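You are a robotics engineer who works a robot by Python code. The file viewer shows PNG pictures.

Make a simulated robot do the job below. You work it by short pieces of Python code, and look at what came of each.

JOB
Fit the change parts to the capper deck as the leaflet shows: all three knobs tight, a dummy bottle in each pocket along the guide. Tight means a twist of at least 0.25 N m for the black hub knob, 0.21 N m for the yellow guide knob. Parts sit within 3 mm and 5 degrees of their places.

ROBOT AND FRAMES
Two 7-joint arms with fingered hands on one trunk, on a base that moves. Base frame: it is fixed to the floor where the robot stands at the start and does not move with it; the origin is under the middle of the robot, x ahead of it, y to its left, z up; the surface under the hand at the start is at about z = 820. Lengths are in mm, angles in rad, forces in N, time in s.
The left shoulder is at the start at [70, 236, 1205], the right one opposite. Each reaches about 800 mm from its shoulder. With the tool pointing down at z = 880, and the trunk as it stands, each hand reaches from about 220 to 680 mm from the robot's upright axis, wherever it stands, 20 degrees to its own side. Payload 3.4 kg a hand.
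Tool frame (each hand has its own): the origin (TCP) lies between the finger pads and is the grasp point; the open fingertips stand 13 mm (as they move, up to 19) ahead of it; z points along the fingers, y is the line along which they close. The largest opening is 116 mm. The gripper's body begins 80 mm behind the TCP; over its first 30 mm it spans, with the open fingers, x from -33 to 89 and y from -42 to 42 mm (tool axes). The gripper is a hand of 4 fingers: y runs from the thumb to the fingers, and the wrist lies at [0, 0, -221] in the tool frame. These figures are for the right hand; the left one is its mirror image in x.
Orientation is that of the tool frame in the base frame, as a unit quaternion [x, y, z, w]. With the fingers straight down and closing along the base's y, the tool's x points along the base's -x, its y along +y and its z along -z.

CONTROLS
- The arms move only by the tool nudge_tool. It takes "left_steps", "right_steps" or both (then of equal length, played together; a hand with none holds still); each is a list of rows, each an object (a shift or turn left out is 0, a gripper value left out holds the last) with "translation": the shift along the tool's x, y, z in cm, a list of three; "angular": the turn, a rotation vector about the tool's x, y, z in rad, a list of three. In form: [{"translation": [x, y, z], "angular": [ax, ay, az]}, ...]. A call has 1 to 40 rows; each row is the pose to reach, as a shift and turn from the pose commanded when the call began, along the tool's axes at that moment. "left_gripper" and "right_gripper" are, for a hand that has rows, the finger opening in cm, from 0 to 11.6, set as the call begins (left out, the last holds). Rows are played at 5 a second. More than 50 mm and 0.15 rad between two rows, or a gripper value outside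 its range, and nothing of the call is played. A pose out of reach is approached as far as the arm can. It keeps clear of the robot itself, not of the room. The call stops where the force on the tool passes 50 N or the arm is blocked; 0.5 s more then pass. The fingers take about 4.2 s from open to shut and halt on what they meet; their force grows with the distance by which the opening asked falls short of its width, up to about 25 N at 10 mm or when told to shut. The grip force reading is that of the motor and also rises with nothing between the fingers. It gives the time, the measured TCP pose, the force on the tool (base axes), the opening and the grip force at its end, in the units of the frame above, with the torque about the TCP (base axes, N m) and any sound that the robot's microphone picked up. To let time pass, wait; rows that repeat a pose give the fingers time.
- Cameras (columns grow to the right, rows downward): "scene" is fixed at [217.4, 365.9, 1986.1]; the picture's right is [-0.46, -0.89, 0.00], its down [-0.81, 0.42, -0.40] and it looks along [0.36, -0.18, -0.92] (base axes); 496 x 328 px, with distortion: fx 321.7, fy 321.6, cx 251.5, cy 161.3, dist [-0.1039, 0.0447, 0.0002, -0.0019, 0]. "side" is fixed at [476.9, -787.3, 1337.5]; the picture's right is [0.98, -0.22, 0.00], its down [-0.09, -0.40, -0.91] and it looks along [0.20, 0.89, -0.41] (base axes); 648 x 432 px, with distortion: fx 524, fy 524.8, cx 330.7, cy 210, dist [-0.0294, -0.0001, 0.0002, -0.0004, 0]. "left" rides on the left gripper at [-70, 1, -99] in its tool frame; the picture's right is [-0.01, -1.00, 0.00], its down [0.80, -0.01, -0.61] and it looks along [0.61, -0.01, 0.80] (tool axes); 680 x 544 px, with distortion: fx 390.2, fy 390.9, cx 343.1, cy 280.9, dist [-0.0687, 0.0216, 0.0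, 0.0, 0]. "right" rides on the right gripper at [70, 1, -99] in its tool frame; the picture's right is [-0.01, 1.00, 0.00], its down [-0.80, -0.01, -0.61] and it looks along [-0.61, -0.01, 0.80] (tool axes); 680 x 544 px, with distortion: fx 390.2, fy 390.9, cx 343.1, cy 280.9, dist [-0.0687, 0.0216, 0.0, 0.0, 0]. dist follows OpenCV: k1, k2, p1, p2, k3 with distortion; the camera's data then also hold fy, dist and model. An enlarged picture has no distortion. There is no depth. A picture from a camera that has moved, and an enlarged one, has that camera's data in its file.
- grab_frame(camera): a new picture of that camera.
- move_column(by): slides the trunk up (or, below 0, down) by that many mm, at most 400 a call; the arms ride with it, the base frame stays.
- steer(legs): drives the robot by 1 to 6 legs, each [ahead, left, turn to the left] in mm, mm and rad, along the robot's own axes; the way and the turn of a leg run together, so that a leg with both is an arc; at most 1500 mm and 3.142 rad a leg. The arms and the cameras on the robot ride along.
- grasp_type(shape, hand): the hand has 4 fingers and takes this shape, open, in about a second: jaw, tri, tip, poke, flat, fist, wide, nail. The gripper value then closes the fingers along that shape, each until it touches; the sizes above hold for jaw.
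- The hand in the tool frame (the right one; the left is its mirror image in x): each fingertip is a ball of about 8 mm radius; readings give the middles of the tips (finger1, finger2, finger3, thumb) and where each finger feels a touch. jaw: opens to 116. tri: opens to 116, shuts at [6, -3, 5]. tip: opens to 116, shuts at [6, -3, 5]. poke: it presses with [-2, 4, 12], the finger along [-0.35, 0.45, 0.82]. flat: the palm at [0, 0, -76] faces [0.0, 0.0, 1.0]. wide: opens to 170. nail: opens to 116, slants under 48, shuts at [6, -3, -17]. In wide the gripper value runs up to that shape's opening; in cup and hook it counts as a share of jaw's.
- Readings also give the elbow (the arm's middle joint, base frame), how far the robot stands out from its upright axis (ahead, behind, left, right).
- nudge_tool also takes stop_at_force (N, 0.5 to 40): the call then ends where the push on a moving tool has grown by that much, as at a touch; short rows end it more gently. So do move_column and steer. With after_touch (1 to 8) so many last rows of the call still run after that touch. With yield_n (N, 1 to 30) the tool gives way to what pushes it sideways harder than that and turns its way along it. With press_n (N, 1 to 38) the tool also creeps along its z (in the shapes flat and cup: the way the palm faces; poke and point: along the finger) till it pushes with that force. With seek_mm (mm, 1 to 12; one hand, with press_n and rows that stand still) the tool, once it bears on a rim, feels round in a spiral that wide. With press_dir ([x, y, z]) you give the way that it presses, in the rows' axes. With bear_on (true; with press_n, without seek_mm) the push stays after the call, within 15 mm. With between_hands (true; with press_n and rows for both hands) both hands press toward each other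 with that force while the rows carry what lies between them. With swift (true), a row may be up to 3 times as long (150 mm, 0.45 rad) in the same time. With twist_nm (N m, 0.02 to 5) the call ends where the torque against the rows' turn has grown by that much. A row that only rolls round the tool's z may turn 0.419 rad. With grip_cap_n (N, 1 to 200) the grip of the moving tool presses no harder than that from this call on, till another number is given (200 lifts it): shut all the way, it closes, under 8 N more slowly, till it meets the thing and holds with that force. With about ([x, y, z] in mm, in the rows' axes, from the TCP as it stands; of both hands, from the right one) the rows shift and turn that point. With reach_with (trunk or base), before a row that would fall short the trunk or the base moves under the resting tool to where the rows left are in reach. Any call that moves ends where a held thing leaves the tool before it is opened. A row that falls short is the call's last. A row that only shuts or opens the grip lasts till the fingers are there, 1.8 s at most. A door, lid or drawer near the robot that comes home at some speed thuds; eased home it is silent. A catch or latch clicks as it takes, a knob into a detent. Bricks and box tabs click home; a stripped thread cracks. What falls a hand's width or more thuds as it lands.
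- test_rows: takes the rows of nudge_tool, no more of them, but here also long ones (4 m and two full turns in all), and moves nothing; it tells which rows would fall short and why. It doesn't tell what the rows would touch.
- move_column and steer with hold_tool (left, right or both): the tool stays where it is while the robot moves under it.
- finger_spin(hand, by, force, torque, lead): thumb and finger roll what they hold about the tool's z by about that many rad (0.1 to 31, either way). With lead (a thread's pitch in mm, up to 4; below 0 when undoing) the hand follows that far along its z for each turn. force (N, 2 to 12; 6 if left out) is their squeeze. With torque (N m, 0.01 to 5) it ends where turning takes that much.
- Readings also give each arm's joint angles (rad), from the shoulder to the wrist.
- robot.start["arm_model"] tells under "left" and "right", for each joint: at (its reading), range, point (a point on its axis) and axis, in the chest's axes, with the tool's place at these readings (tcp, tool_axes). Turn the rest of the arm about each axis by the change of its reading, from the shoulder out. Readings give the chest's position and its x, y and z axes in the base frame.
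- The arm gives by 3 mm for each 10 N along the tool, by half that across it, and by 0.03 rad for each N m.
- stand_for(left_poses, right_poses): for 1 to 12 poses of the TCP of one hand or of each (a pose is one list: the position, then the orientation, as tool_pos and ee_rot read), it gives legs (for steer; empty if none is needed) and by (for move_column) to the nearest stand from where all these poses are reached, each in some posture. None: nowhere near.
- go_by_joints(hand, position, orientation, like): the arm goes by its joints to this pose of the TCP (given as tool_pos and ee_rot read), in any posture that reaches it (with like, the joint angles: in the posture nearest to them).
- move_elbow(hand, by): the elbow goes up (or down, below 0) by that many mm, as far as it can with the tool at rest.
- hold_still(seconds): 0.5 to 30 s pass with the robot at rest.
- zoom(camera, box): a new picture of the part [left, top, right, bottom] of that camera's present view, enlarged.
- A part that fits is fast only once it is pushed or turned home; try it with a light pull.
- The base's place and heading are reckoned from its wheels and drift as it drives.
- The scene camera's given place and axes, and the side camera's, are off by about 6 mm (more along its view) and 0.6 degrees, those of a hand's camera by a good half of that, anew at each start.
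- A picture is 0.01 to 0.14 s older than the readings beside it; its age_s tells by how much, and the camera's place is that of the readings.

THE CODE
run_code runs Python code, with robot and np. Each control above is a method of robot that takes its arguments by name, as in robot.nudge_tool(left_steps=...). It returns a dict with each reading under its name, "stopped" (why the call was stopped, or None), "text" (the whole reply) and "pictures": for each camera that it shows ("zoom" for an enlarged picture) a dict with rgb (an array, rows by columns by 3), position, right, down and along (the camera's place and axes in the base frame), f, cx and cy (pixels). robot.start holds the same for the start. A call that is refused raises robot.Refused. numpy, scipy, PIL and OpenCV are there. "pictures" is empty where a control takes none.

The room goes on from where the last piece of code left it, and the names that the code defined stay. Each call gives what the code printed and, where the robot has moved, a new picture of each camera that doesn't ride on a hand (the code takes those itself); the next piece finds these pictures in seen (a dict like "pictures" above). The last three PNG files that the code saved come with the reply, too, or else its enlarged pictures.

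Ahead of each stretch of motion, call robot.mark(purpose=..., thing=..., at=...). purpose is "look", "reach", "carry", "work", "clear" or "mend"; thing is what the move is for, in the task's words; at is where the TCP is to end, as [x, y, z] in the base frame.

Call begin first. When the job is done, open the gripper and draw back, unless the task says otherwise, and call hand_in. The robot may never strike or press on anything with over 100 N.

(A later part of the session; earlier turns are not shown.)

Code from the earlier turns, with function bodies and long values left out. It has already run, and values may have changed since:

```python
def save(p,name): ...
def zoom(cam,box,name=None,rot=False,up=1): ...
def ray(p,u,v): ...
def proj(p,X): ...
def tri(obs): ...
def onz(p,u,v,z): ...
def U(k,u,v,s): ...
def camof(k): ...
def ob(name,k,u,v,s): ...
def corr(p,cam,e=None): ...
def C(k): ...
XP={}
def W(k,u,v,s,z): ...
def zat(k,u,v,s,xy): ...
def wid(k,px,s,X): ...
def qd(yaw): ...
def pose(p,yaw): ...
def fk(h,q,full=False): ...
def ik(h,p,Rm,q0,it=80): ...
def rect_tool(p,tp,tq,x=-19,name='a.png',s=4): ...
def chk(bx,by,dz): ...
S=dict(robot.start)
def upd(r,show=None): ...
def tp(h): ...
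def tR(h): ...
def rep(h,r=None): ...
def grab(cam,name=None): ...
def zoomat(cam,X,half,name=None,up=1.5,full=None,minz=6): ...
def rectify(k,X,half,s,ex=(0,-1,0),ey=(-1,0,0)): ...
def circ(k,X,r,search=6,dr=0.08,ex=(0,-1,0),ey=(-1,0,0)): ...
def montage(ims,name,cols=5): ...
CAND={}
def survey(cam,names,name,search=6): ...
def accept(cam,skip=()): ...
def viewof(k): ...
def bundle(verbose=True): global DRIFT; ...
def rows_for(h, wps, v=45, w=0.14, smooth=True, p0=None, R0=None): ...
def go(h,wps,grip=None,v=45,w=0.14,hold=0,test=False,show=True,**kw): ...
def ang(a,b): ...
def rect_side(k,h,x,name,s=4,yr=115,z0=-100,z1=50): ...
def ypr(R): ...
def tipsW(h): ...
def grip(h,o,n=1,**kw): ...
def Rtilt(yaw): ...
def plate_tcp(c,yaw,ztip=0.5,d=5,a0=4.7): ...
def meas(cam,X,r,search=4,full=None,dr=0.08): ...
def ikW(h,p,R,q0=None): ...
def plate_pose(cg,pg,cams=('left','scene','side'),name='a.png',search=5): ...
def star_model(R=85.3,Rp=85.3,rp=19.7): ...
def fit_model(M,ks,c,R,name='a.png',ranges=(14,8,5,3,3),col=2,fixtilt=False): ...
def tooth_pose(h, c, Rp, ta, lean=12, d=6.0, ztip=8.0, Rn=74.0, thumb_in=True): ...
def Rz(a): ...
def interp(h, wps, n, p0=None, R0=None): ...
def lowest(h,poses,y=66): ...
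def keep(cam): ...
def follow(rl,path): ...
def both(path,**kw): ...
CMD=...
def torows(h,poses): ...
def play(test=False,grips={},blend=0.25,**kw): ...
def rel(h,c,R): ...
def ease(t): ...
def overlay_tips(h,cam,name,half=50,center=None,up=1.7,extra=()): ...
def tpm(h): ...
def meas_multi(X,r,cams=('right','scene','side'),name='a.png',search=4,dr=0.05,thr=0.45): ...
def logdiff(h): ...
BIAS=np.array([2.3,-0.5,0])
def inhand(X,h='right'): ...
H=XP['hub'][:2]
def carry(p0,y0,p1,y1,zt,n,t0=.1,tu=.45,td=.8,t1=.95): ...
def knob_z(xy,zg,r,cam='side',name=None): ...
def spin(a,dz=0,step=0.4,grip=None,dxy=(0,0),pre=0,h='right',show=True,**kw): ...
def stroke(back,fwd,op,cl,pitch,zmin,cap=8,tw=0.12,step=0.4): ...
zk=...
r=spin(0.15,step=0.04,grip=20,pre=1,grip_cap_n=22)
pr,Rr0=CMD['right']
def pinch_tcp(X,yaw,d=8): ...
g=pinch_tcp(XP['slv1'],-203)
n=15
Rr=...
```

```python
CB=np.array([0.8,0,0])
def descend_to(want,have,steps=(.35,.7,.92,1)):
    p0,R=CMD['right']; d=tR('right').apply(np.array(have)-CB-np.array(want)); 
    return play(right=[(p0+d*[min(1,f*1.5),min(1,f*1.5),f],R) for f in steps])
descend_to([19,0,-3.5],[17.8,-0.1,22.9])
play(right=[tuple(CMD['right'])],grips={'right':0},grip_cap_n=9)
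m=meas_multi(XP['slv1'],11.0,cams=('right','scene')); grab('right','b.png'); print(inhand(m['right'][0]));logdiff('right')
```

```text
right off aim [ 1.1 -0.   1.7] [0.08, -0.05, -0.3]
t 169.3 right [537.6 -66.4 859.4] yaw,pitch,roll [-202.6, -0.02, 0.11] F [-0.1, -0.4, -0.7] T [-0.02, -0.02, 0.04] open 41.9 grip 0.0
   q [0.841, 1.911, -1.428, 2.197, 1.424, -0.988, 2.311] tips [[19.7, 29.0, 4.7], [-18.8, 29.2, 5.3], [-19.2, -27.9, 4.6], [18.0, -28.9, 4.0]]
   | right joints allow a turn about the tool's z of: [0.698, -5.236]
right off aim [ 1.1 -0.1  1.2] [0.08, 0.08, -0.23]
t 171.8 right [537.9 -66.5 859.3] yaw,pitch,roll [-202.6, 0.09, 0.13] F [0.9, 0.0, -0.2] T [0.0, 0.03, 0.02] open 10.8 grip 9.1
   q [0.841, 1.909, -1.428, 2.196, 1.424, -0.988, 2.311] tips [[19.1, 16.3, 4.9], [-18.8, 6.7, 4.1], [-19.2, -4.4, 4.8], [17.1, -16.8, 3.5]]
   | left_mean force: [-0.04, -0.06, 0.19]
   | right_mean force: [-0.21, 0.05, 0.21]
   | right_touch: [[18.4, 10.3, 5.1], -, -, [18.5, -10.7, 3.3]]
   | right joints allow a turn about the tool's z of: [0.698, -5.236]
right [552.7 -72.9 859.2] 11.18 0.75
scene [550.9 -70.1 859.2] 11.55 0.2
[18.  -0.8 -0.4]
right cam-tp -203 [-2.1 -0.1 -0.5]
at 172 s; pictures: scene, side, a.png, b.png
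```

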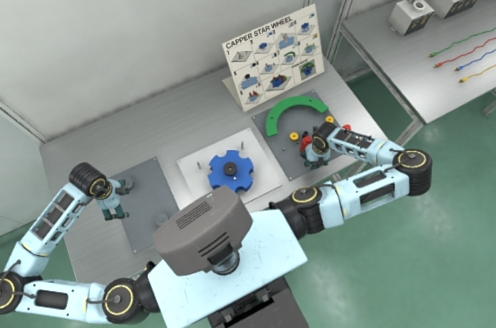

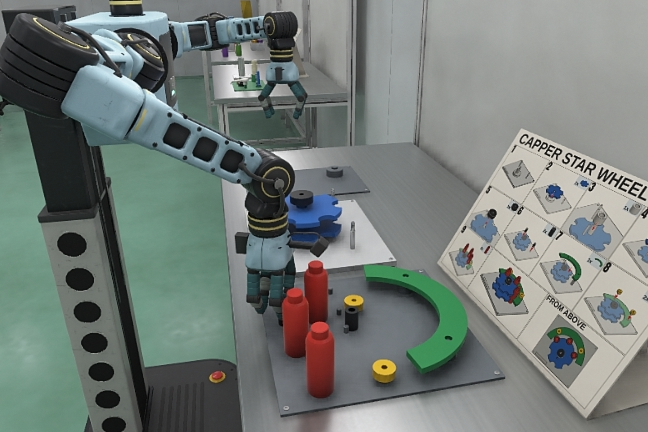

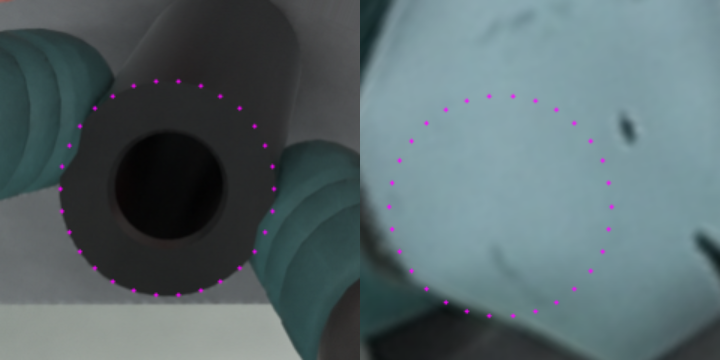

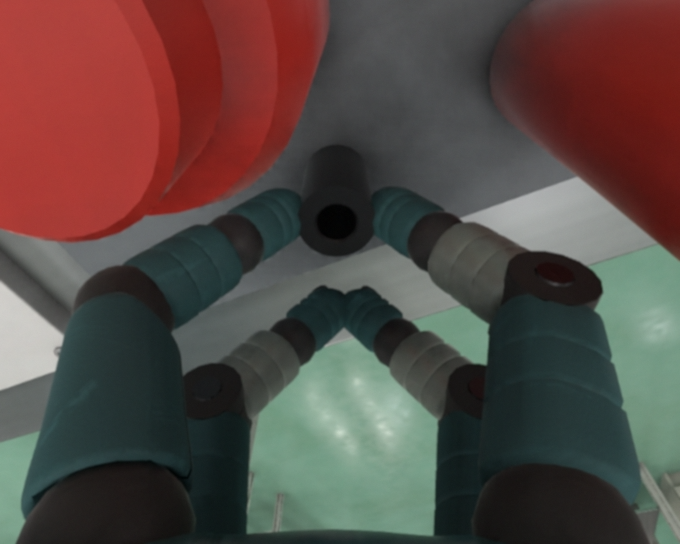

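```python
def carry_pt(pt,p1,y1,zt,n,h='right',tr0=0.0,**kw):
    # carries the tool point pt to p1 (as commanded), turning to yaw y1
    p0,R0=CMD[h]; y0=ypr(R0)[0]; path=carry(p0+R0.apply(pt),y0,np.array(p1,float),y1,zt,n,**kw); out=[]
    for i,(p,_) in enumerate(path):
        f=np.clip(((i+1)/n-tr0)/(1-tr0),0,1); R=qd(np.radians(y0+(y1-y0)*f)); out.append((p-R.apply(pt),R))
    return out
BIAS=np.array([1.8,-0.2,0]); pt=np.array([17.5,-0.6,0])
sR=XP['studR'];sL=XP['studL']
Rr=carry_pt(pt,np.r_[sR[:2],932]+BIAS,-60,968,22,tr0=.2,t0=.2,tu=.36,td=.65)
print([np.round(p+R.apply(pt)).tolist() for p,R in Rr])
if play(test=True,right=Rr):
    robot.mark(purpose='carry',thing='black sleeve',at=(Rr[-1][0]-[0,0,66]).tolist())
    play(right=Rr);logdiff('right')
    m=meas_multi(np.r_[sR[:2],tp('right')[2]],11.0); grab('right','b.png'); print(inhand(m['right'][0]))
    ks=zoomat('side',np.r_[sR[:2],905],35,'c.png',minz=9)
```

```text
[[553.0, -73.0, 868.0], [553.0, -73.0, 885.0], [553.0, -73.0, 904.0], [553.0, -73.0, 924.0], [554.0, -72.0, 942.0], [558.0, -67.0, 956.0], [565.0, -58.0, 965.0], [574.0, -47.0, 968.0], [586.0, -32.0, 968.0], [599.0, -16.0, 968.0], [614.0, 2.0, 968.0], [629.0, 21.0, 968.0], [644.0, 41.0, 968.0], [660.0, 60.0, 968.0], [675.0, 78.0, 967.0], [688.0, 95.0, 964.0], [700.0, 110.0, 958.0], [711.0, 123.0, 951.0], [718.0, 133.0, 944.0], [723.0, 139.0, 938.0], [725.0, 141.0, 934.0], [725.0, 141.0, 932.0]]
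every row is in reach
right off aim [ 2.1  0.3 -0.9] [-0.26, 0.02, 0.0]
t 176.8 right [735.9 126.  931.1] yaw,pitch,roll [-60.0, 0.02, -0.26] F [1.0, -0.4, 0.8] T [0.0, -0.02, 0.0] open 10.8 grip 9.0
   q [1.107, 0.97, -1.157, 1.82, 1.326, -1.648, 0.26] tips [[19.1, 16.3, 4.9], [-18.8, 6.7, 4.1], [-19.2, -4.4, 4.8], [17.1, -16.8, 3.5]]
   | right_touch: [[17.9, 9.8, 5.4], -, -, [18.7, -10.9, 3.7]]
   | right joints allow a turn about the tool's z of: [2.793, -3.142]
right cam-tp -60 [-1.6 -0.1  1.8]
right [725.1 140.4 931.1] 11.39 1.34
scene [726.1 141.2 931.1] 10.72 0.87
side [723.8 144.4 931.1] 10.45 0.22
[17.2 -0.8  1.8]
at 177 s; pictures: scene, side, a.png, b.png, c.png
```

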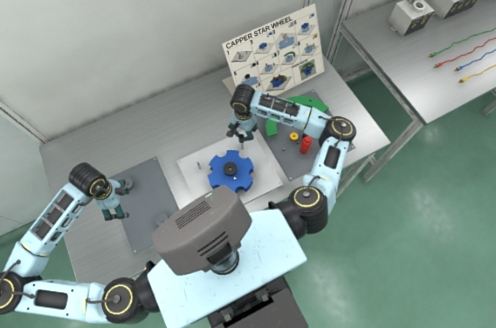

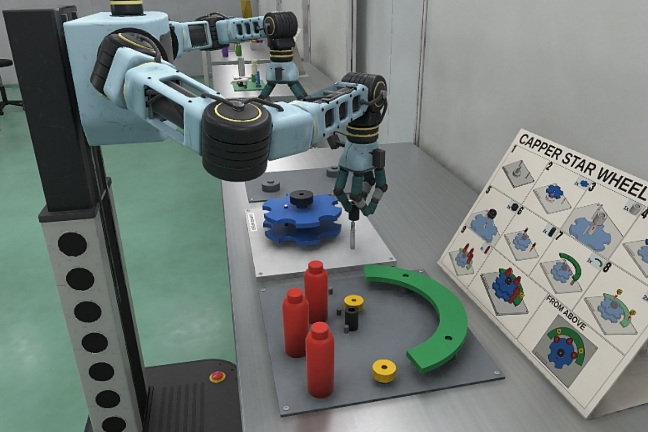

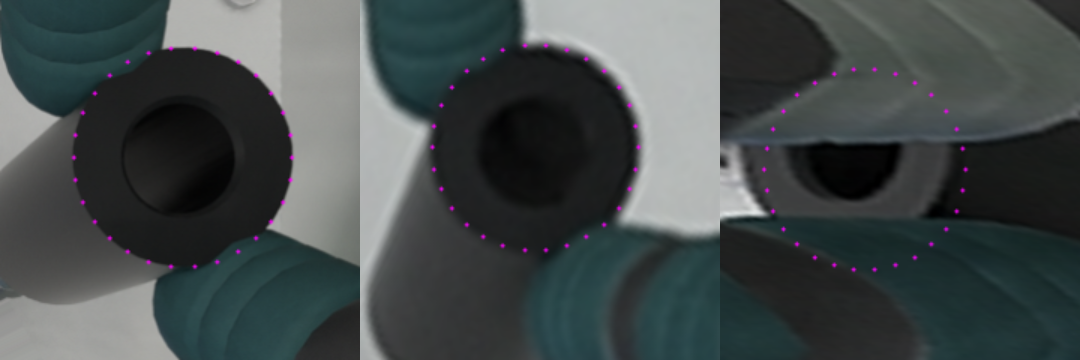

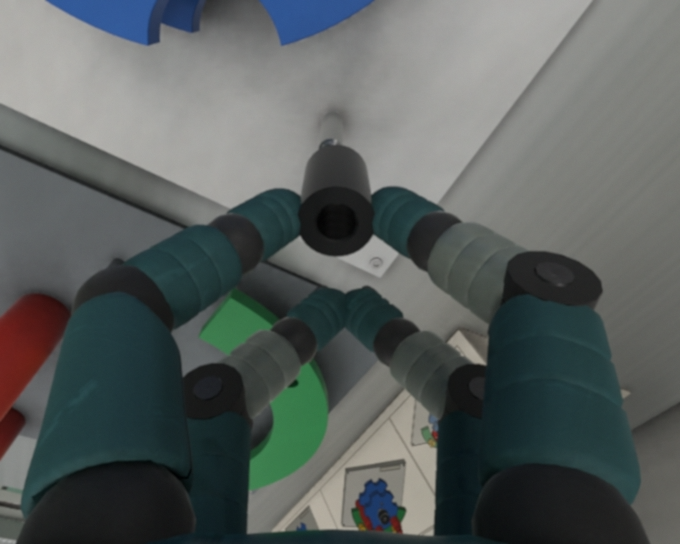

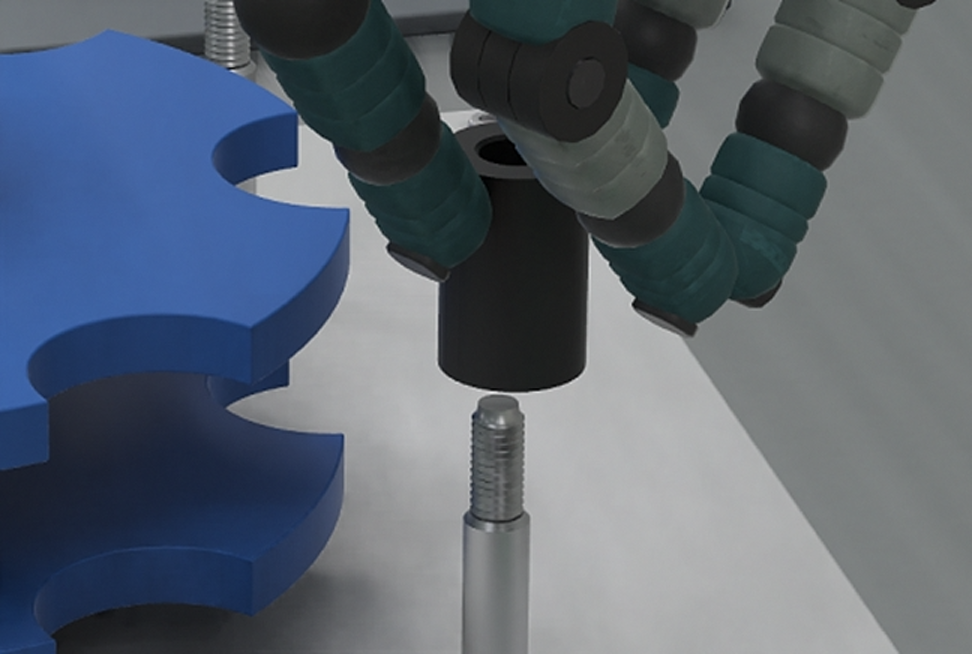

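```python
print(tri([m['right'][4],m['scene'][4]]))
p0,R=CMD['right']; p1=p0+[-2.4,-0.7,0]
r=play(right=[(p1-[0,0,z],R) for z in (1,4,8,14,20,24,28,36,44,52,58,63,66,67)],stop_at_force=4)
m=meas_multi(np.r_[sR[:2],tp('right')[2]+1],11.0); grab('right','b.png'); print(tri([m['right'][4],m['scene'][4]]))
ks=zoomat('side',np.r_[sR[:2],865],40,'c.png',minz=9)
```

```text
(array([724.2, 142. , 934.7]), [0.1, 0.1])
right off aim [ 0.1 -0.3  1.4] [-0.19, 0.01, 0.26]
t 180.5 right [732.  124.7 866.2] yaw,pitch,roll [-60.26, 0.02, -0.26] F [0.6, -0.7, 0.6] T [0.02, -0.01, 0.0] open 10.8 grip 9.1
   q [1.014, 0.958, -1.237, 1.772, 1.239, -1.494, 0.246] tips [[19.1, 16.3, 4.9], [-18.8, 6.7, 4.1], [-19.2, -4.4, 4.8], [18.3, -16.3, 4.2]]
   | right_touch: [[17.2, 10.4, 5.0], -, -, [18.1, -11.2, 3.8]]
   | right joints allow a turn about the tool's z of: [2.793, -3.142]
right [721.2 140.6 867.2] 11.01 0.92
scene [722.1 141.1 867.2] 10.8 0.62
side [725.5 142.8 867.2] 10.45 0.31
(array([720.7, 141.7, 869.7]), [0.2, 0.2])
at 181 s; pictures: scene, side, a.png, b.png, c.png
```

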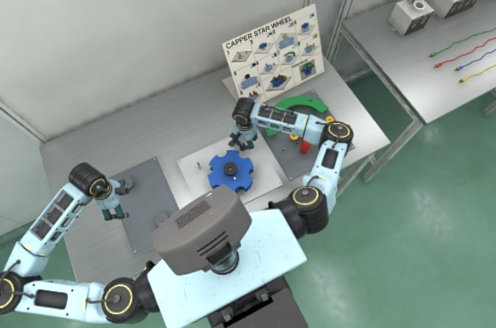

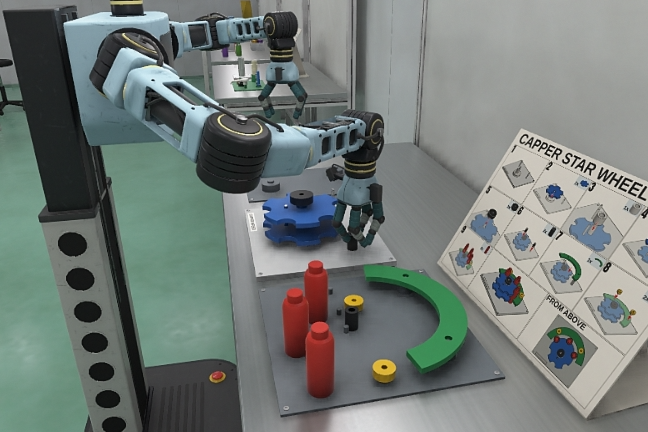

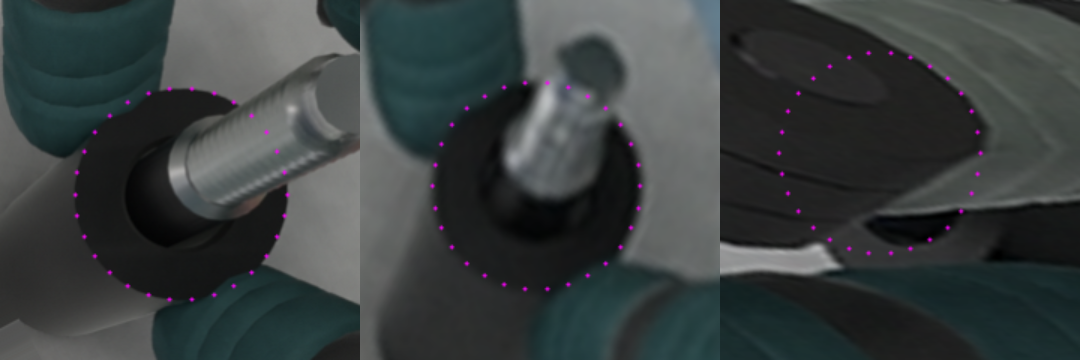

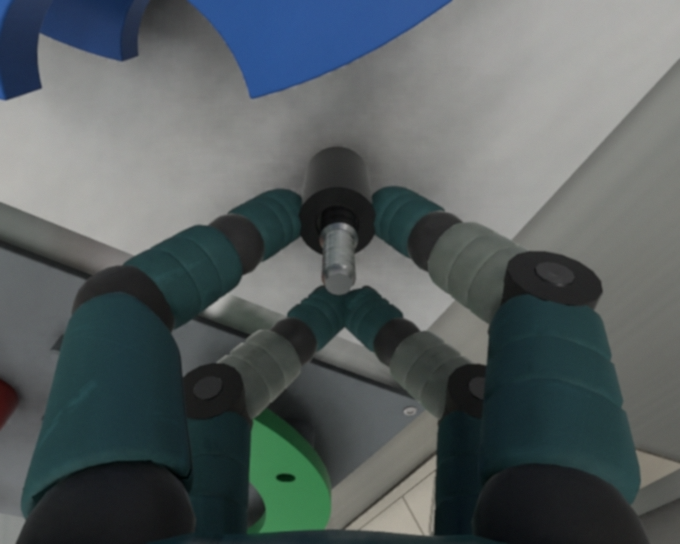

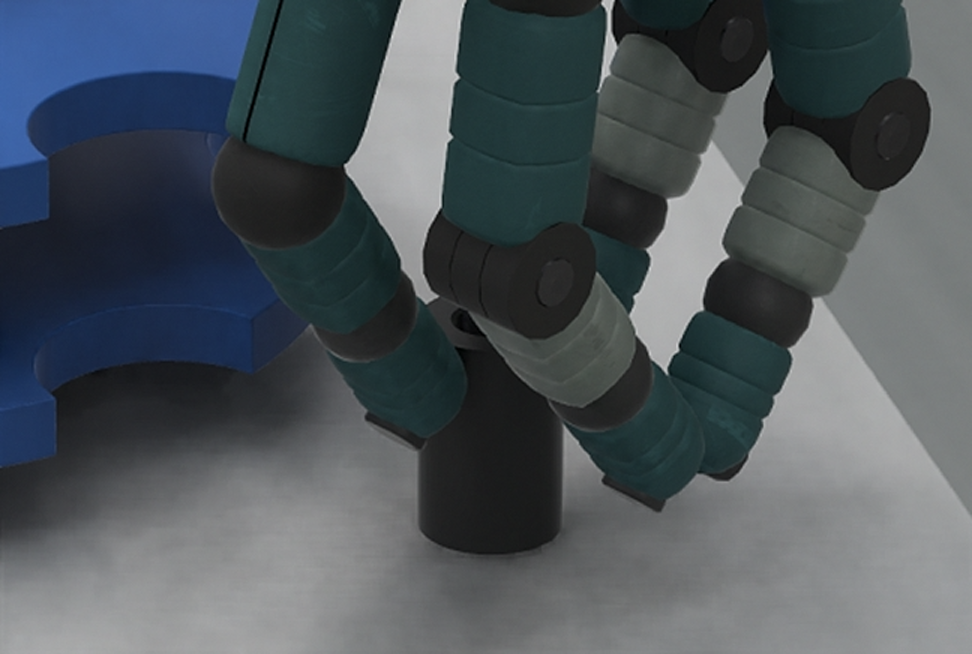

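```python
pr,Rr0=CMD['right']
robot.mark(purpose='clear',thing='black sleeve',at=(pr+[0,0,50]).tolist())
play(right=[(pr,Rr0)],grips={'right':38})
pr,Rr0=CMD['right'];g=pinch_tcp(XP['slv2'],-50); print(g)
n=14
Rr=interp('right',[(1/n,pr+[0,0,12],None),(2/n,pr+[0,0,42],None),(3/n,pr+[-3,-16,66],None),(9/n,np.r_[g[:2]+[12,22],956],-51),(10/n,np.r_[g[:2]+[2,3],948],-50),(11/n,np.r_[g[:2],932],None),(13/n,np.r_[g[:2],894],None),(1,np.r_[g[:2],884],None)],n)
print([np.round(p).tolist() for p,R in Rr])
if play(test=True,right=Rr+[(g,Rr[-1][1])]):
    robot.mark(purpose='reach',thing='second black sleeve',at=g.tolist())
    play(right=Rr)
    m=meas_multi(XP['slv2'],11.0,cams=('right',)); have=inhand(m['right'][0]);print(have)
    grab('right','b.png');logdiff('right')
    knob_z(sR[:2],866,11,name='c.png')
```

```text
right off aim [-0.2 -0.2  0.8] [0.31, -0.12, 0.19]
t 181.7 right [731.7 124.8 865.9] yaw,pitch,roll [-60.26, -0.12, 0.2] F [-0.8, -0.4, -1.1] T [-0.02, 0.0, -0.01] open 37.8 grip 0.1
   q [1.018, 0.951, -1.241, 1.765, 1.236, -1.504, 0.25] tips [[18.6, 27.4, 5.1], [-19.5, 26.8, 5.7], [-18.9, -26.6, 5.4], [17.1, -27.3, 5.5]]
   | left_mean force: [0.15, -0.03, -0.08]
   | right_mean force: [0.23, -0.35, 0.59]
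   | right joints allow a turn about the tool's z of: [2.793, -3.142]
[ 670.9 -122.7  855.7]
[[732.0, 125.0, 877.0], [732.0, 125.0, 907.0], [729.0, 109.0, 931.0], [721.0, 74.0, 935.0], [714.0, 39.0, 940.0], [706.0, 4.0, 944.0], [698.0, -31.0, 948.0], [691.0, -66.0, 952.0], [683.0, -101.0, 956.0], [673.0, -120.0, 948.0], [671.0, -123.0, 932.0], [671.0, -123.0, 913.0], [671.0, -123.0, 894.0], [671.0, -123.0, 884.0]]
every row is in reach
right off aim [-0.8 -0.5  0.1] [-0.06, 0.15, -0.2]
t 185.1 right [ 670.1 -123.2  884.1] yaw,pitch,roll [-49.8, 0.15, -0.06] F [-0.9, 0.7, -0.3] T [0.02, -0.02, 0.0] open 37.8 grip 0.2
   q [0.873, 1.515, -1.14, 1.639, 1.518, -1.306, -0.585] tips [[18.6, 27.4, 5.1], [-19.5, 26.8, 5.7], [-18.9, -26.6, 5.4], [18.1, -27.3, 4.8]]
   | right joints allow a turn about the tool's z of: [3.491, -2.269]
right [ 656.1 -107.3  859.2] 11.0 1.06
[19.7  0.7 24.1]
right cam-tp -50 [-1.8  0.4 -0.8]
side knob top [729.09, 138.96, 865.1] r 10.78 score 0.33
at 185 s; pictures: scene, side, a.png, b.png, c.png
```

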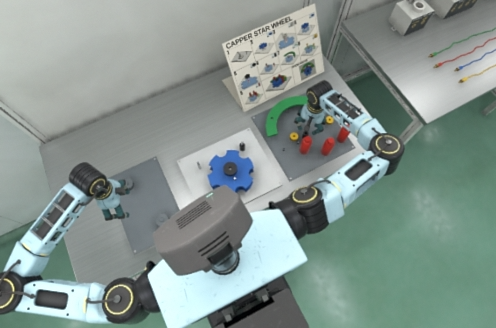

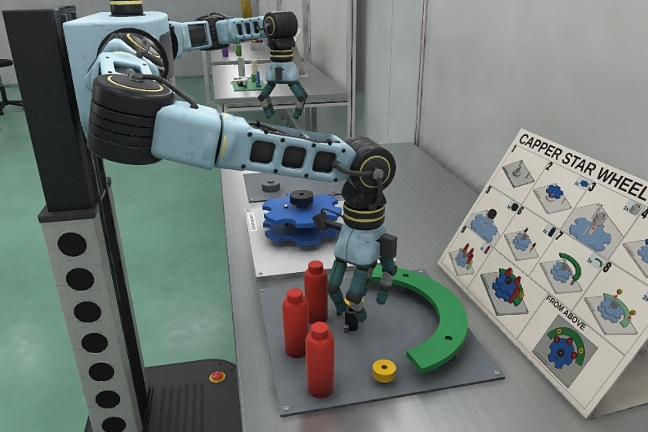

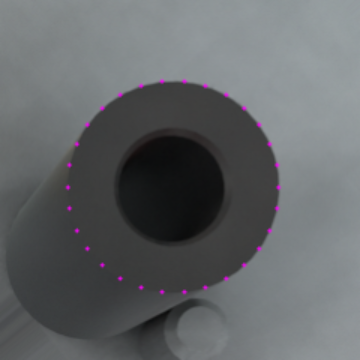

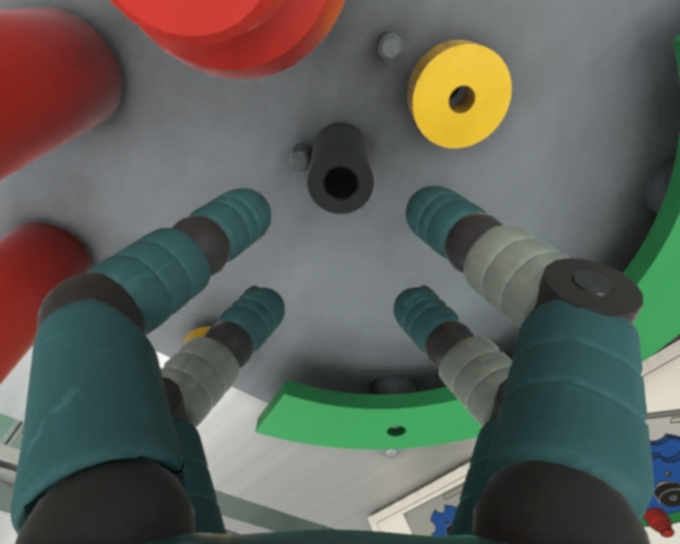

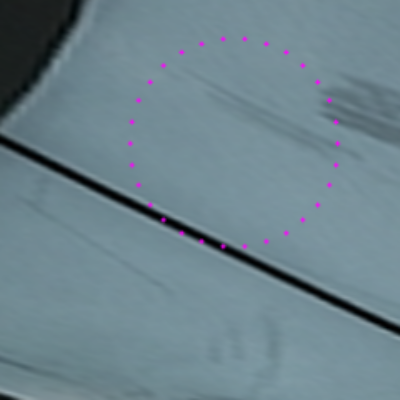

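```python
descend_to([18.5,0,-3],have)
play(right=[tuple(CMD['right'])],grips={'right':0},grip_cap_n=9)
m=meas_multi(XP['slv2'],11.0,cams=('right',)); pt=inhand(m['right'][0])-CB; print(pt)
if S['right_gripper_force']>5 and S['right_opening']>6:
    Rr=carry_pt(pt,np.r_[sL[:2],932]+BIAS,38,970,18,tr0=.22,t0=.14,tu=.36,td=.72)
    print([np.round(p+R.apply(pt)).tolist() for p,R in Rr])
    if play(test=True,right=Rr):
        robot.mark(purpose='carry',thing='second black sleeve',at=(Rr[-1][0]-[0,0,66]).tolist())
        play(right=Rr);logdiff('right')
        m=meas_multi(np.r_[sL[:2],tp('right')[2]-pt[2]],11.0); grab('right','b.png'); print(inhand(m['right'][0]))
        ks=zoomat('side',np.r_[sL[:2],905],35,'c.png',minz=9)
```

```text
right off aim [-0.4  0.3 -1.5] [-0.04, 0.11, -0.15]
t 186.5 right [ 670.6 -121.7  855.4] yaw,pitch,roll [-49.8, 0.15, -0.06] F [-0.6, 0.6, -0.5] T [0.01, 0.02, 0.01] open 37.8 grip 0.1
   q [0.831, 1.477, -1.166, 1.597, 1.497, -1.241, -0.586] tips [[18.6, 27.4, 5.1], [-19.5, 26.8, 5.7], [-18.9, -26.6, 5.4], [18.1, -27.3, 4.8]]
   | right joints allow a turn about the tool's z of: [3.491, -2.269]
right off aim [-0.2  0.1 -0.9] [-0.03, 0.09, -0.11]
t 188.7 right [ 670.7 -121.8  855.6] yaw,pitch,roll [-49.8, 0.15, -0.06] F [0.4, 0.3, 0.1] T [0.05, 0.03, -0.05] open 10.8 grip 9.5
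   q [0.833, 1.477, -1.166, 1.597, 1.497, -1.241, -0.586] tips [[18.9, 16.3, 4.4], [-18.1, 7.3, 4.0], [-19.3, -4.1, 4.4], [18.3, -17.7, 4.0]]
   | left_mean force: [-0.03, -0.02, -0.18]
   | right_mean force: [-0.03, -0.04, 0.13]
   | right_touch: [[19.0, 10.2, 5.5], -, -, [18.8, -11.3, 4.3]]
   | right joints allow a turn about the tool's z of: [3.491, -2.269]
right [ 655.7 -108.6  859.2] 11.21 0.78
[18.9 -0.6 -3.4]
[[658.0, -108.0, 873.0], [658.0, -108.0, 895.0], [658.0, -106.0, 919.0], [660.0, -95.0, 942.0], [663.0, -75.0, 960.0], [668.0, -46.0, 969.0], [673.0, -11.0, 970.0], [679.0, 29.0, 970.0], [686.0, 72.0, 970.0], [692.0, 116.0, 970.0], [699.0, 160.0, 970.0], [705.0, 202.0, 970.0], [711.0, 240.0, 970.0], [716.0, 273.0, 966.0], [720.0, 299.0, 956.0], [723.0, 317.0, 945.0], [724.0, 323.0, 936.0], [724.0, 324.0, 932.0]]
every row is in reach
right off aim [ 0.2  0.3 -1. ] [-0.15, 0.07, 0.19]
t 193.7 right [738.7 335.9 927.6] yaw,pitch,roll [37.81, 0.07, -0.15] F [0.3, -0.2, -0.1] T [0.01, 0.01, -0.01] open 11.0 grip 9.1
   q [1.234, 0.37, -1.328, 1.58, 1.258, -1.679, -1.082] tips [[18.9, 16.3, 4.4], [-18.1, 7.3, 4.0], [-19.3, -4.1, 4.4], [18.3, -17.7, 4.0]]
   | right_touch: [[18.9, 10.4, 4.7], -, -, [18.6, -11.8, 4.4]]
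   | right joints allow a turn about the tool's z of: [4.189, -1.92]
right cam-tp 38 [-0.8 -0.8 -1.5]
right [722.  322.1 931. ] 11.01 1.37
scene [723.3 322.7 931. ] 10.8 0.84
side [723.3 324.2 931. ] 10.93 0.49
fixed (array([723. , 322.7, 931.5]), [0.0, 0.0])
[20.5 -0.6 -4.8]
at 194 s; pictures: scene, side, a.png, b.png, c.png
```

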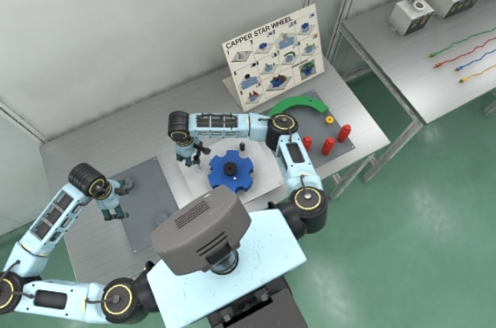

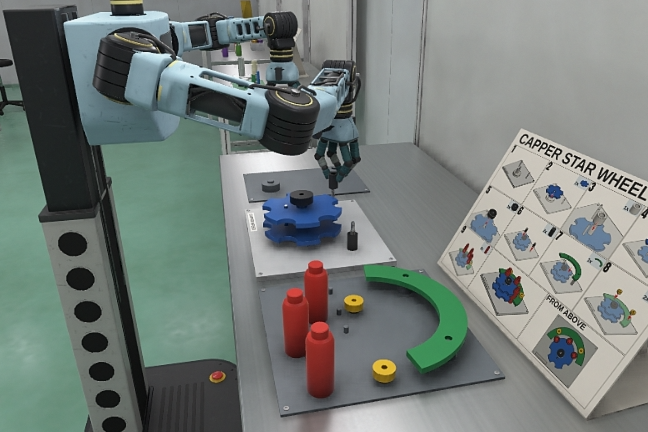

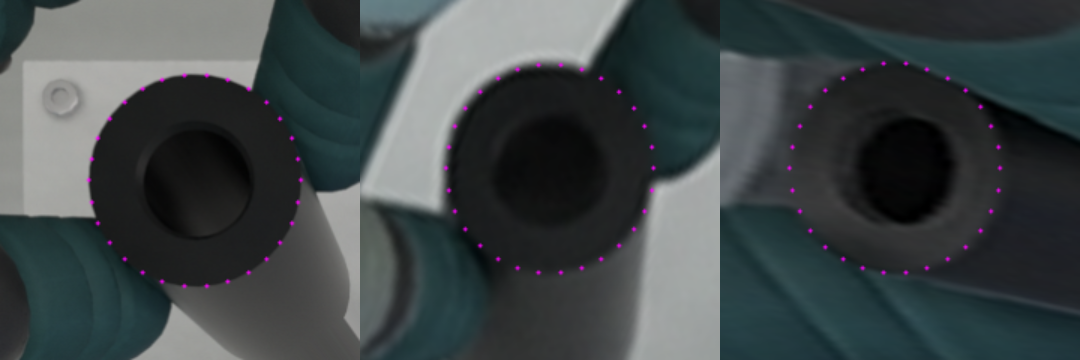

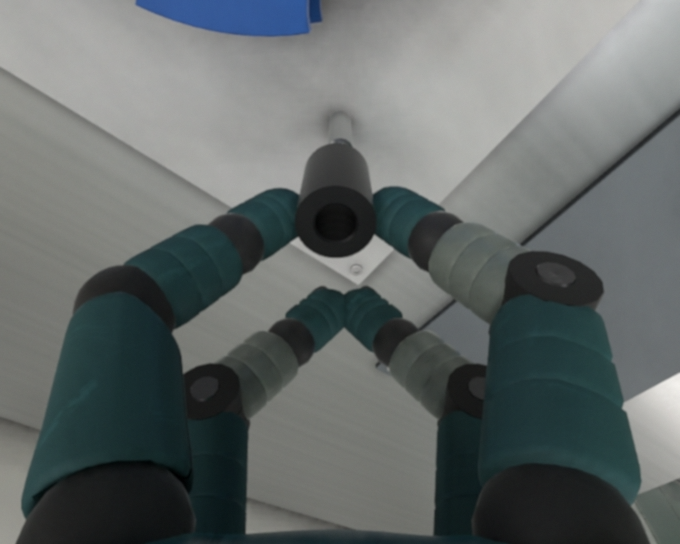

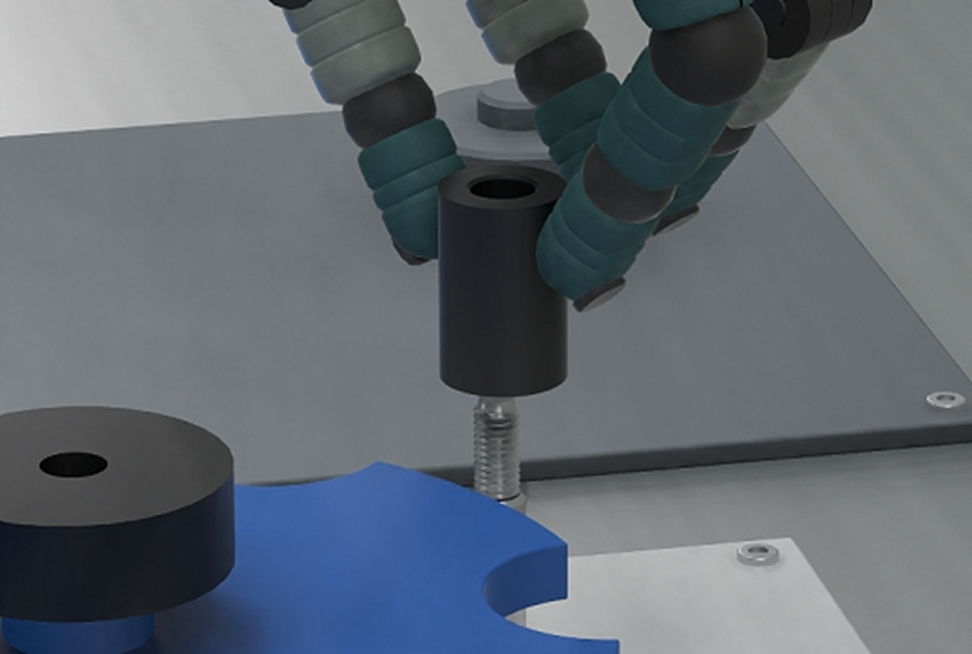

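```python
p0,R=CMD['right']; p1=p0+[-0.8,0.9,0]
r=play(right=[(p1-[0,0,z],R) for z in (1,4,8,14,20,24,28,36,44,52,58,63,65.5,66.5)],stop_at_force=4)
m=meas_multi(np.r_[sL[:2],tp('right')[2]+3.5],11.0); grab('right','b.png'); print(tri([m['right'][4],m['scene'][4]]))
knob_z(sR[:2],866,11)
def guide_model(Ri=106.5,Ro=148.3,A=80,hx=88.5,hy=91.6):
    P_=[];N=[]
    for t in np.radians(np.arange(-A+1,A,1.5)):
        u=np.array([np.cos(t),np.sin(t)]);P_+=[Ri*u,Ro*u];N+=[-u,u]
    for s in(-1,1):
        t=np.radians(s*A);u=np.array([np.cos(t),np.sin(t)])
        for r_ in np.arange(Ri+2,Ro-1,3): P_.append(r_*u);N.append(s*np.array([-u[1],u[0]]))
        for t in np.radians(np.arange(0,360,12)):
            n=np.array([np.cos(t),np.sin(t)]);P_.append([hx,s*hy]+5.6*n);N.append(-n)
    return np.c_[P_,np.zeros(len(P_))],np.c_[N,np.zeros(len(N))]
g1,g2=XP['gh1'],XP['gh2']; aG=ang(g2,g1)-90; cG=(g1+g2)/2-Rz(aG).apply([88.5,0,0]); print(np.linalg.norm(g1-g2),np.linalg.norm(sL-sR),(sL+sR)/2-XP['hub'],aG,cG,ang(sR,sL)-90)
for u,v in [(165,589),(264,575),(783,571),(882,584),(527,732),(527,799)]:
    q=W('r_tray',u,v,1.5,g1[2])-(W('r_tray',737,702,1.5,g1[2])+W('r_tray',314,706,1.5,g1[2]))/2+[88.5,0,0]; print(round(np.hypot(*q[:2]),1),round(ang([0,0],q),1))
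```

```text
right off aim [ 0.7 -0.8 -0.6] [0.04, -0.02, 0.14]
t 197.3 right [738.4 335.8 861.3] yaw,pitch,roll [37.81, 0.0, 0.0] F [-1.0, 1.9, 0.9] T [-0.03, 0.02, -0.05] open 12.0 grip 8.9
   q [1.154, 0.358, -1.415, 1.513, 1.178, -1.548, -1.105] tips [[18.7, 15.6, 3.5], [-18.1, 7.3, 4.0], [-19.3, -4.1, 4.4], [18.3, -17.7, 4.0]]
   | right_touch: [[19.0, 10.1, 3.7], -, -, [18.9, -11.4, 4.0]]
   | right joints allow a turn about the tool's z of: [4.712, -1.92]
right [721.6 322.2 864.8] 11.16 0.92
scene [723.2 323.  864.8] 10.78 0.59
side [723.5 327.2 864.8] 10.75 0.22
(array([723.4, 323. , 862.6]), [0.8, 0.8])
side knob top [722.2, 140.84, 866.43] r 10.98 score 0.91
182.99725796145336 182.99694558185237 [ 88.4   0.5 -22.1] 0.20161102263243436 [ 690.1 -113.5  855.4] 0.18986892013202805
145.7 -79.9
104.4 -79.5
105.6 79.7
146.5 79.9
105.0 0.2
147.0 -0.2
at 197 s; pictures: scene, side, a.png, b.png
```

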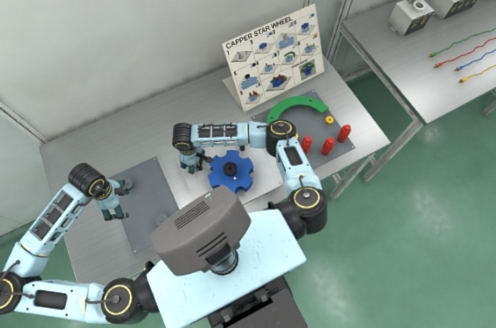

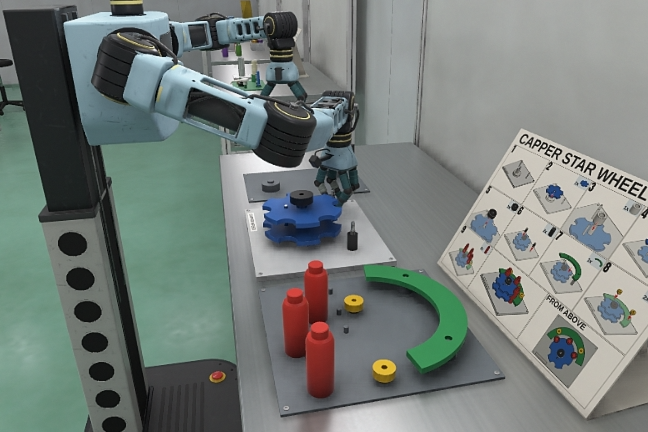

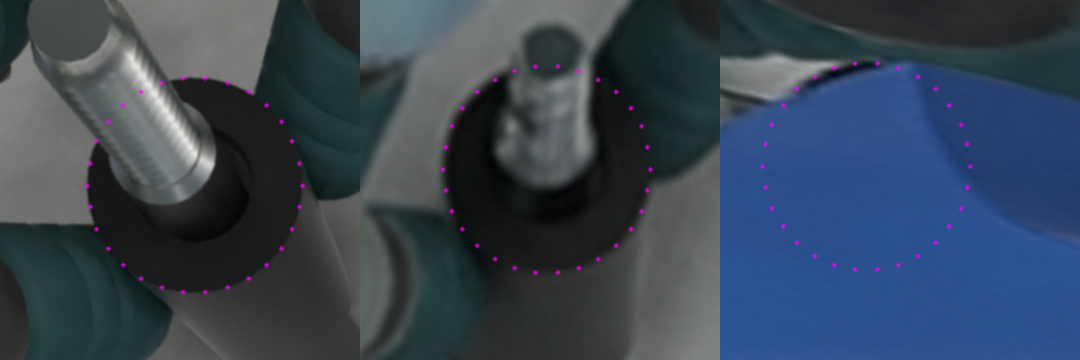

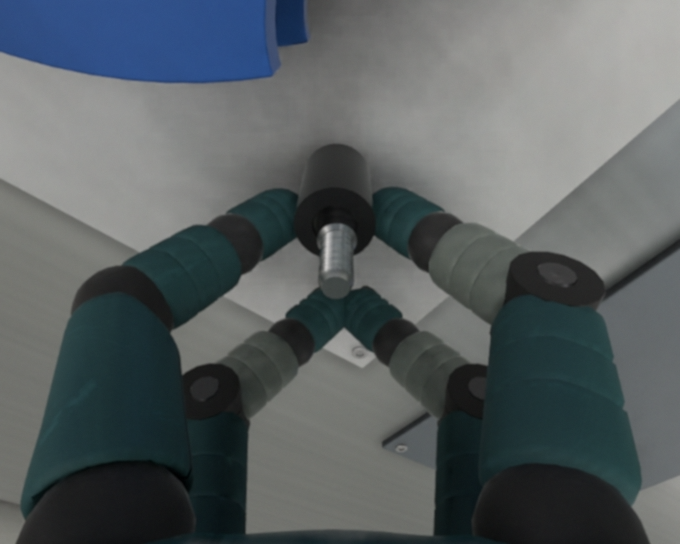

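```python
GUIDE=guide_model(105,146.7,80,88.4,91.5)
pr,Rr0=CMD['right']
robot.mark(purpose='clear',thing='second black sleeve',at=(pr+[0,0,50]).tolist())
play(right=[(pr,Rr0)],grips={'right':38})
pr,Rr0=CMD['right'];g=cG+Rz(aG).apply([124.5,0,-1])+BIAS; print(g)
n=18
Rr=interp('right',[(1/n,pr+[0,0,14],None),(2/n,pr+[2,0,46],35),(3/n,pr+[8,-12,62],27.5),(4/n,pr+[16,-38,66],19.5),(15/n,np.r_[g[:2]+[-6,42],915],-70),(16/n,np.r_[g[:2]+[-2,16],905],-78),(17/n,np.r_[g[:2]+[0,3],893],-85),(1,np.r_[g[:2],882],-89.8)],n)
print([np.round(p).tolist() for p,R in Rr])
if play(test=True,right=Rr+[(g,Rr[-1][1])]):
    robot.mark(purpose='reach',thing='guide',at=g.tolist())
    play(right=Rr,grips={'right':58});logdiff('right')
    kr=keep('right');ks=zoomat('side',cG+[80,0,0],100);kc=zoomat('scene',cG+[80,0,0],130)
    cr,Rr_=fit_model(GUIDE,[kr],cG,Rz(aG),'a.png',col=1)
    cs,Rs_=fit_model(GUIDE,[ks,kc],cG,Rz(aG),'b.png',col=1)
    have=inhand(cr+Rr_.apply([124.5,0,0]));print(have)
    knob_z(sL[:2],866,11,cam='scene',name='c.png')
```

```text
right off aim [ 0.9 -1.1 -0.8] [0.17, -0.08, 0.11]
t 198.5 right [738.8 335.3 860.9] yaw,pitch,roll [37.81, -0.07, 0.15] F [-0.4, -0.7, 0.3] T [0.01, 0.01, -0.03] open 38.6 grip 0.0
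   q [1.154, 0.358, -1.417, 1.513, 1.178, -1.548, -1.107] tips [[19.6, 26.5, 5.6], [-19.0, 27.4, 5.0], [-18.7, -26.9, 4.2], [18.4, -27.4, 4.4]]
   | left_mean force: [0.15, -0.02, 0.1]
   | right_mean force: [-0.39, 0.42, 0.7]
   | right joints allow a turn about the tool's z of: [4.712, -1.92]
[ 816.4 -113.3  854.4]
[[738.0, 336.0, 876.0], [740.0, 336.0, 908.0], [746.0, 324.0, 924.0], [754.0, 298.0, 928.0], [759.0, 265.0, 926.0], [764.0, 231.0, 925.0], [769.0, 197.0, 924.0], [775.0, 164.0, 923.0], [780.0, 130.0, 922.0], [785.0, 97.0, 921.0], [790.0, 63.0, 920.0], [795.0, 29.0, 918.0], [800.0, -4.0, 917.0], [805.0, -38.0, 916.0], [810.0, -71.0, 915.0], [814.0, -97.0, 905.0], [816.0, -110.0, 893.0], [816.0, -113.0, 882.0]]
every row is in reach
right off aim [2.  0.5 0.3] [-0.08, -0.08, 0.04]
t 203.5 right [ 818.4 -112.8  882.3] yaw,pitch,roll [-89.84, -0.08, -0.08] F [0.9, 0.2, -1.2] T [-0.02, -0.03, 0.02] open 57.8 grip 0.1
   q [1.145, 0.876, -1.089, 0.824, 1.276, -1.491, -0.115] tips [[18.8, 37.1, 4.6], [-18.4, 37.0, 4.5], [-18.5, -37.3, 4.5], [18.0, -38.0, 3.7]]
   | right joints allow a turn about the tool's z of: [3.142, -2.793]
right cam-tp -90 [-3.3 -0.4  0.4]
centre [ 688.9 -110.9  857.1] tilt 0.3 toward -104 angle -0.1 n [145] med px 0.25
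centre [ 690.6 -113.3  855.1] tilt 0.2 toward -137 angle 0.2 n [259, 147] med px 0.25
[ 2.1 -1.8 25.4]
scene knob top [722.05, 323.0, 867.43] r 10.88 score 0.83
at 203 s; pictures: scene, side, a.png, b.png, c.png
```

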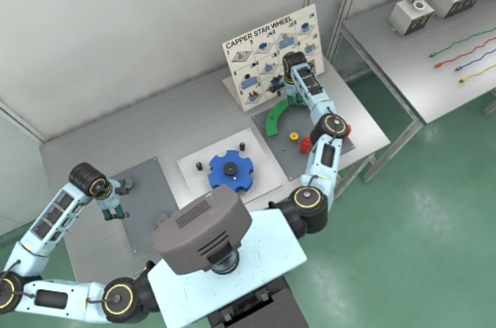

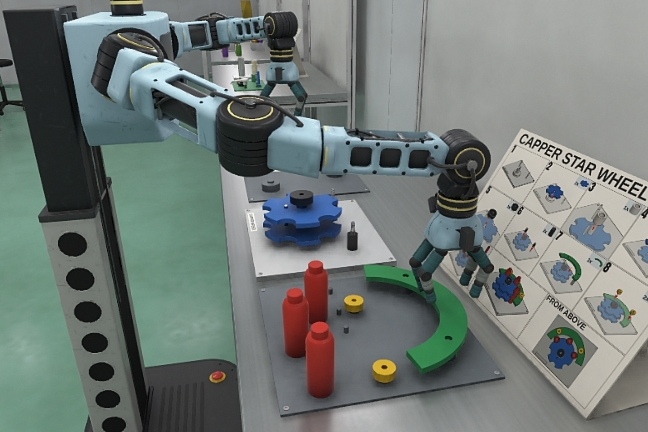

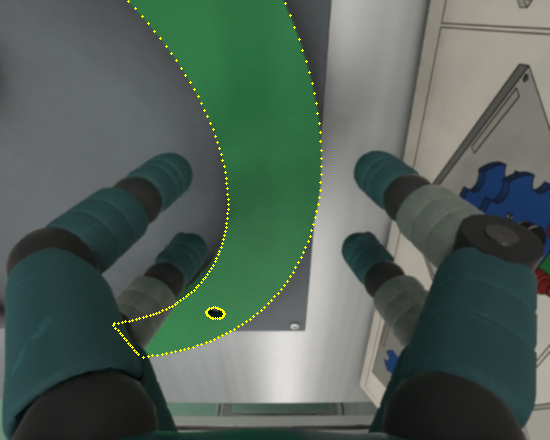

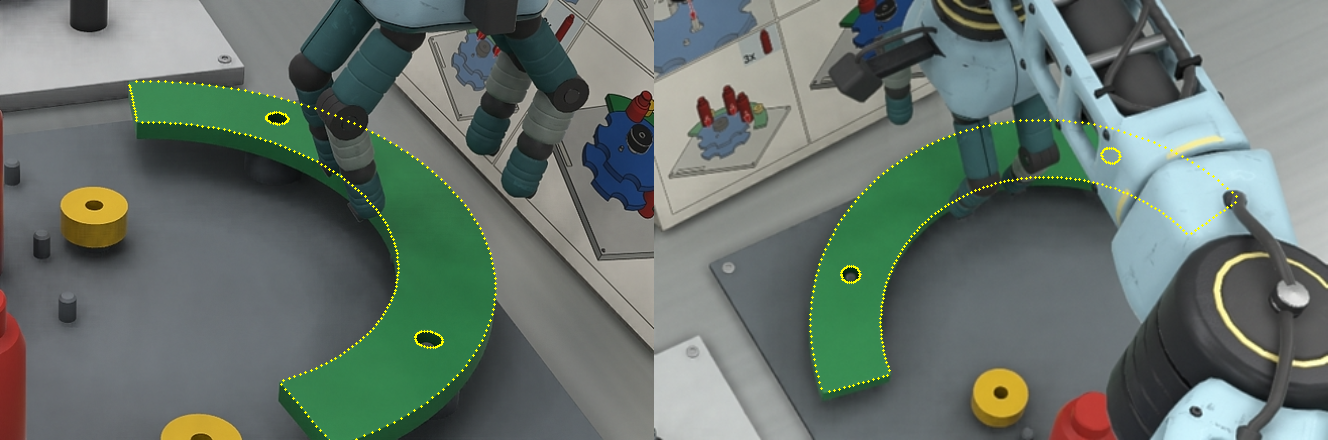

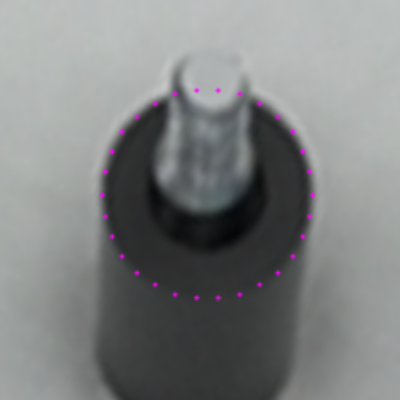

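```python
descend_to([0,0,-0.7],[0.8,-1.8,27])
play(right=[tuple(CMD['right'])],grips={'right':22},grip_cap_n=16);logdiff('right')
kr=keep('right');ks=zoomat('side',cG+[80,0,0],100);kc=zoomat('scene',cG+[80,0,0],130)
cr,Rr_=fit_model(GUIDE,[kr],cG,Rz(aG),'a.png',col=1)
cs,Rs_=fit_model(GUIDE,[ks,kc],cG,Rz(aG),'b.png',col=1)
print(inhand(cr+Rr_.apply([124.5,0,0])))
overlay_tips('right','side','c.png',40)
```

```text
right off aim [-0.5 -0.9 -0.2] [-0.06, -0.06, 0.03]
t 204.7 right [ 814.7 -114.1  854.2] yaw,pitch,roll [-89.84, -0.08, -0.08] F [-0.7, -0.2, 0.0] T [-0.01, 0.01, 0.03] open 57.8 grip 0.1
   q [1.098, 0.853, -1.086, 0.787, 1.272, -1.435, -0.129] tips [[18.8, 37.1, 4.6], [-18.4, 37.0, 4.5], [-18.5, -37.3, 4.5], [18.0, -38.0, 3.7]]
   | right joints allow a turn about the tool's z of: [3.142, -2.793]
right off aim [ 0.  -0.5 -0.6] [-0.05, -0.05, 0.02]
t 205.6 right [ 815.1 -113.9  853.7] yaw,pitch,roll [-89.84, -0.08, -0.08] F [0.6, -0.2, 0.0] T [-0.03, -0.03, 0.0] open 37.6 grip 16.0
   q [1.098, 0.853, -1.087, 0.787, 1.272, -1.435, -0.129] tips [[18.7, 26.8, 4.3], [-19.4, 25.7, 4.1], [-19.0, -26.4, 4.4], [17.4, -26.6, 4.3]]
   | left_mean force: [-0.06, 0.04, 0.07]
   | right_mean force: [-0.07, -0.29, 0.18]
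   | right_touch: [[18.3, 21.0, 3.8], [-18.2, 20.9, 4.5], [-19.6, -20.7, 4.1], [19.8, -22.1, 4.2]]
   | right joints allow a turn about the tool's z of: [3.142, -2.793]
right cam-tp -90 [-1.9  1.5  0.2]
centre [ 688.8 -110.8  855.6] tilt 0.4 toward -164 angle -0.1 n [122] med px 0.22
centre [ 689.9 -113.2  854.8] tilt 0.4 toward -161 angle 0.2 n [237, 152] med px 0.25
[ 1.3  0.1 -2.5]
side px/mm 6.099301949142336
at 206 s; pictures: scene, side, a.png, b.png, c.png
```

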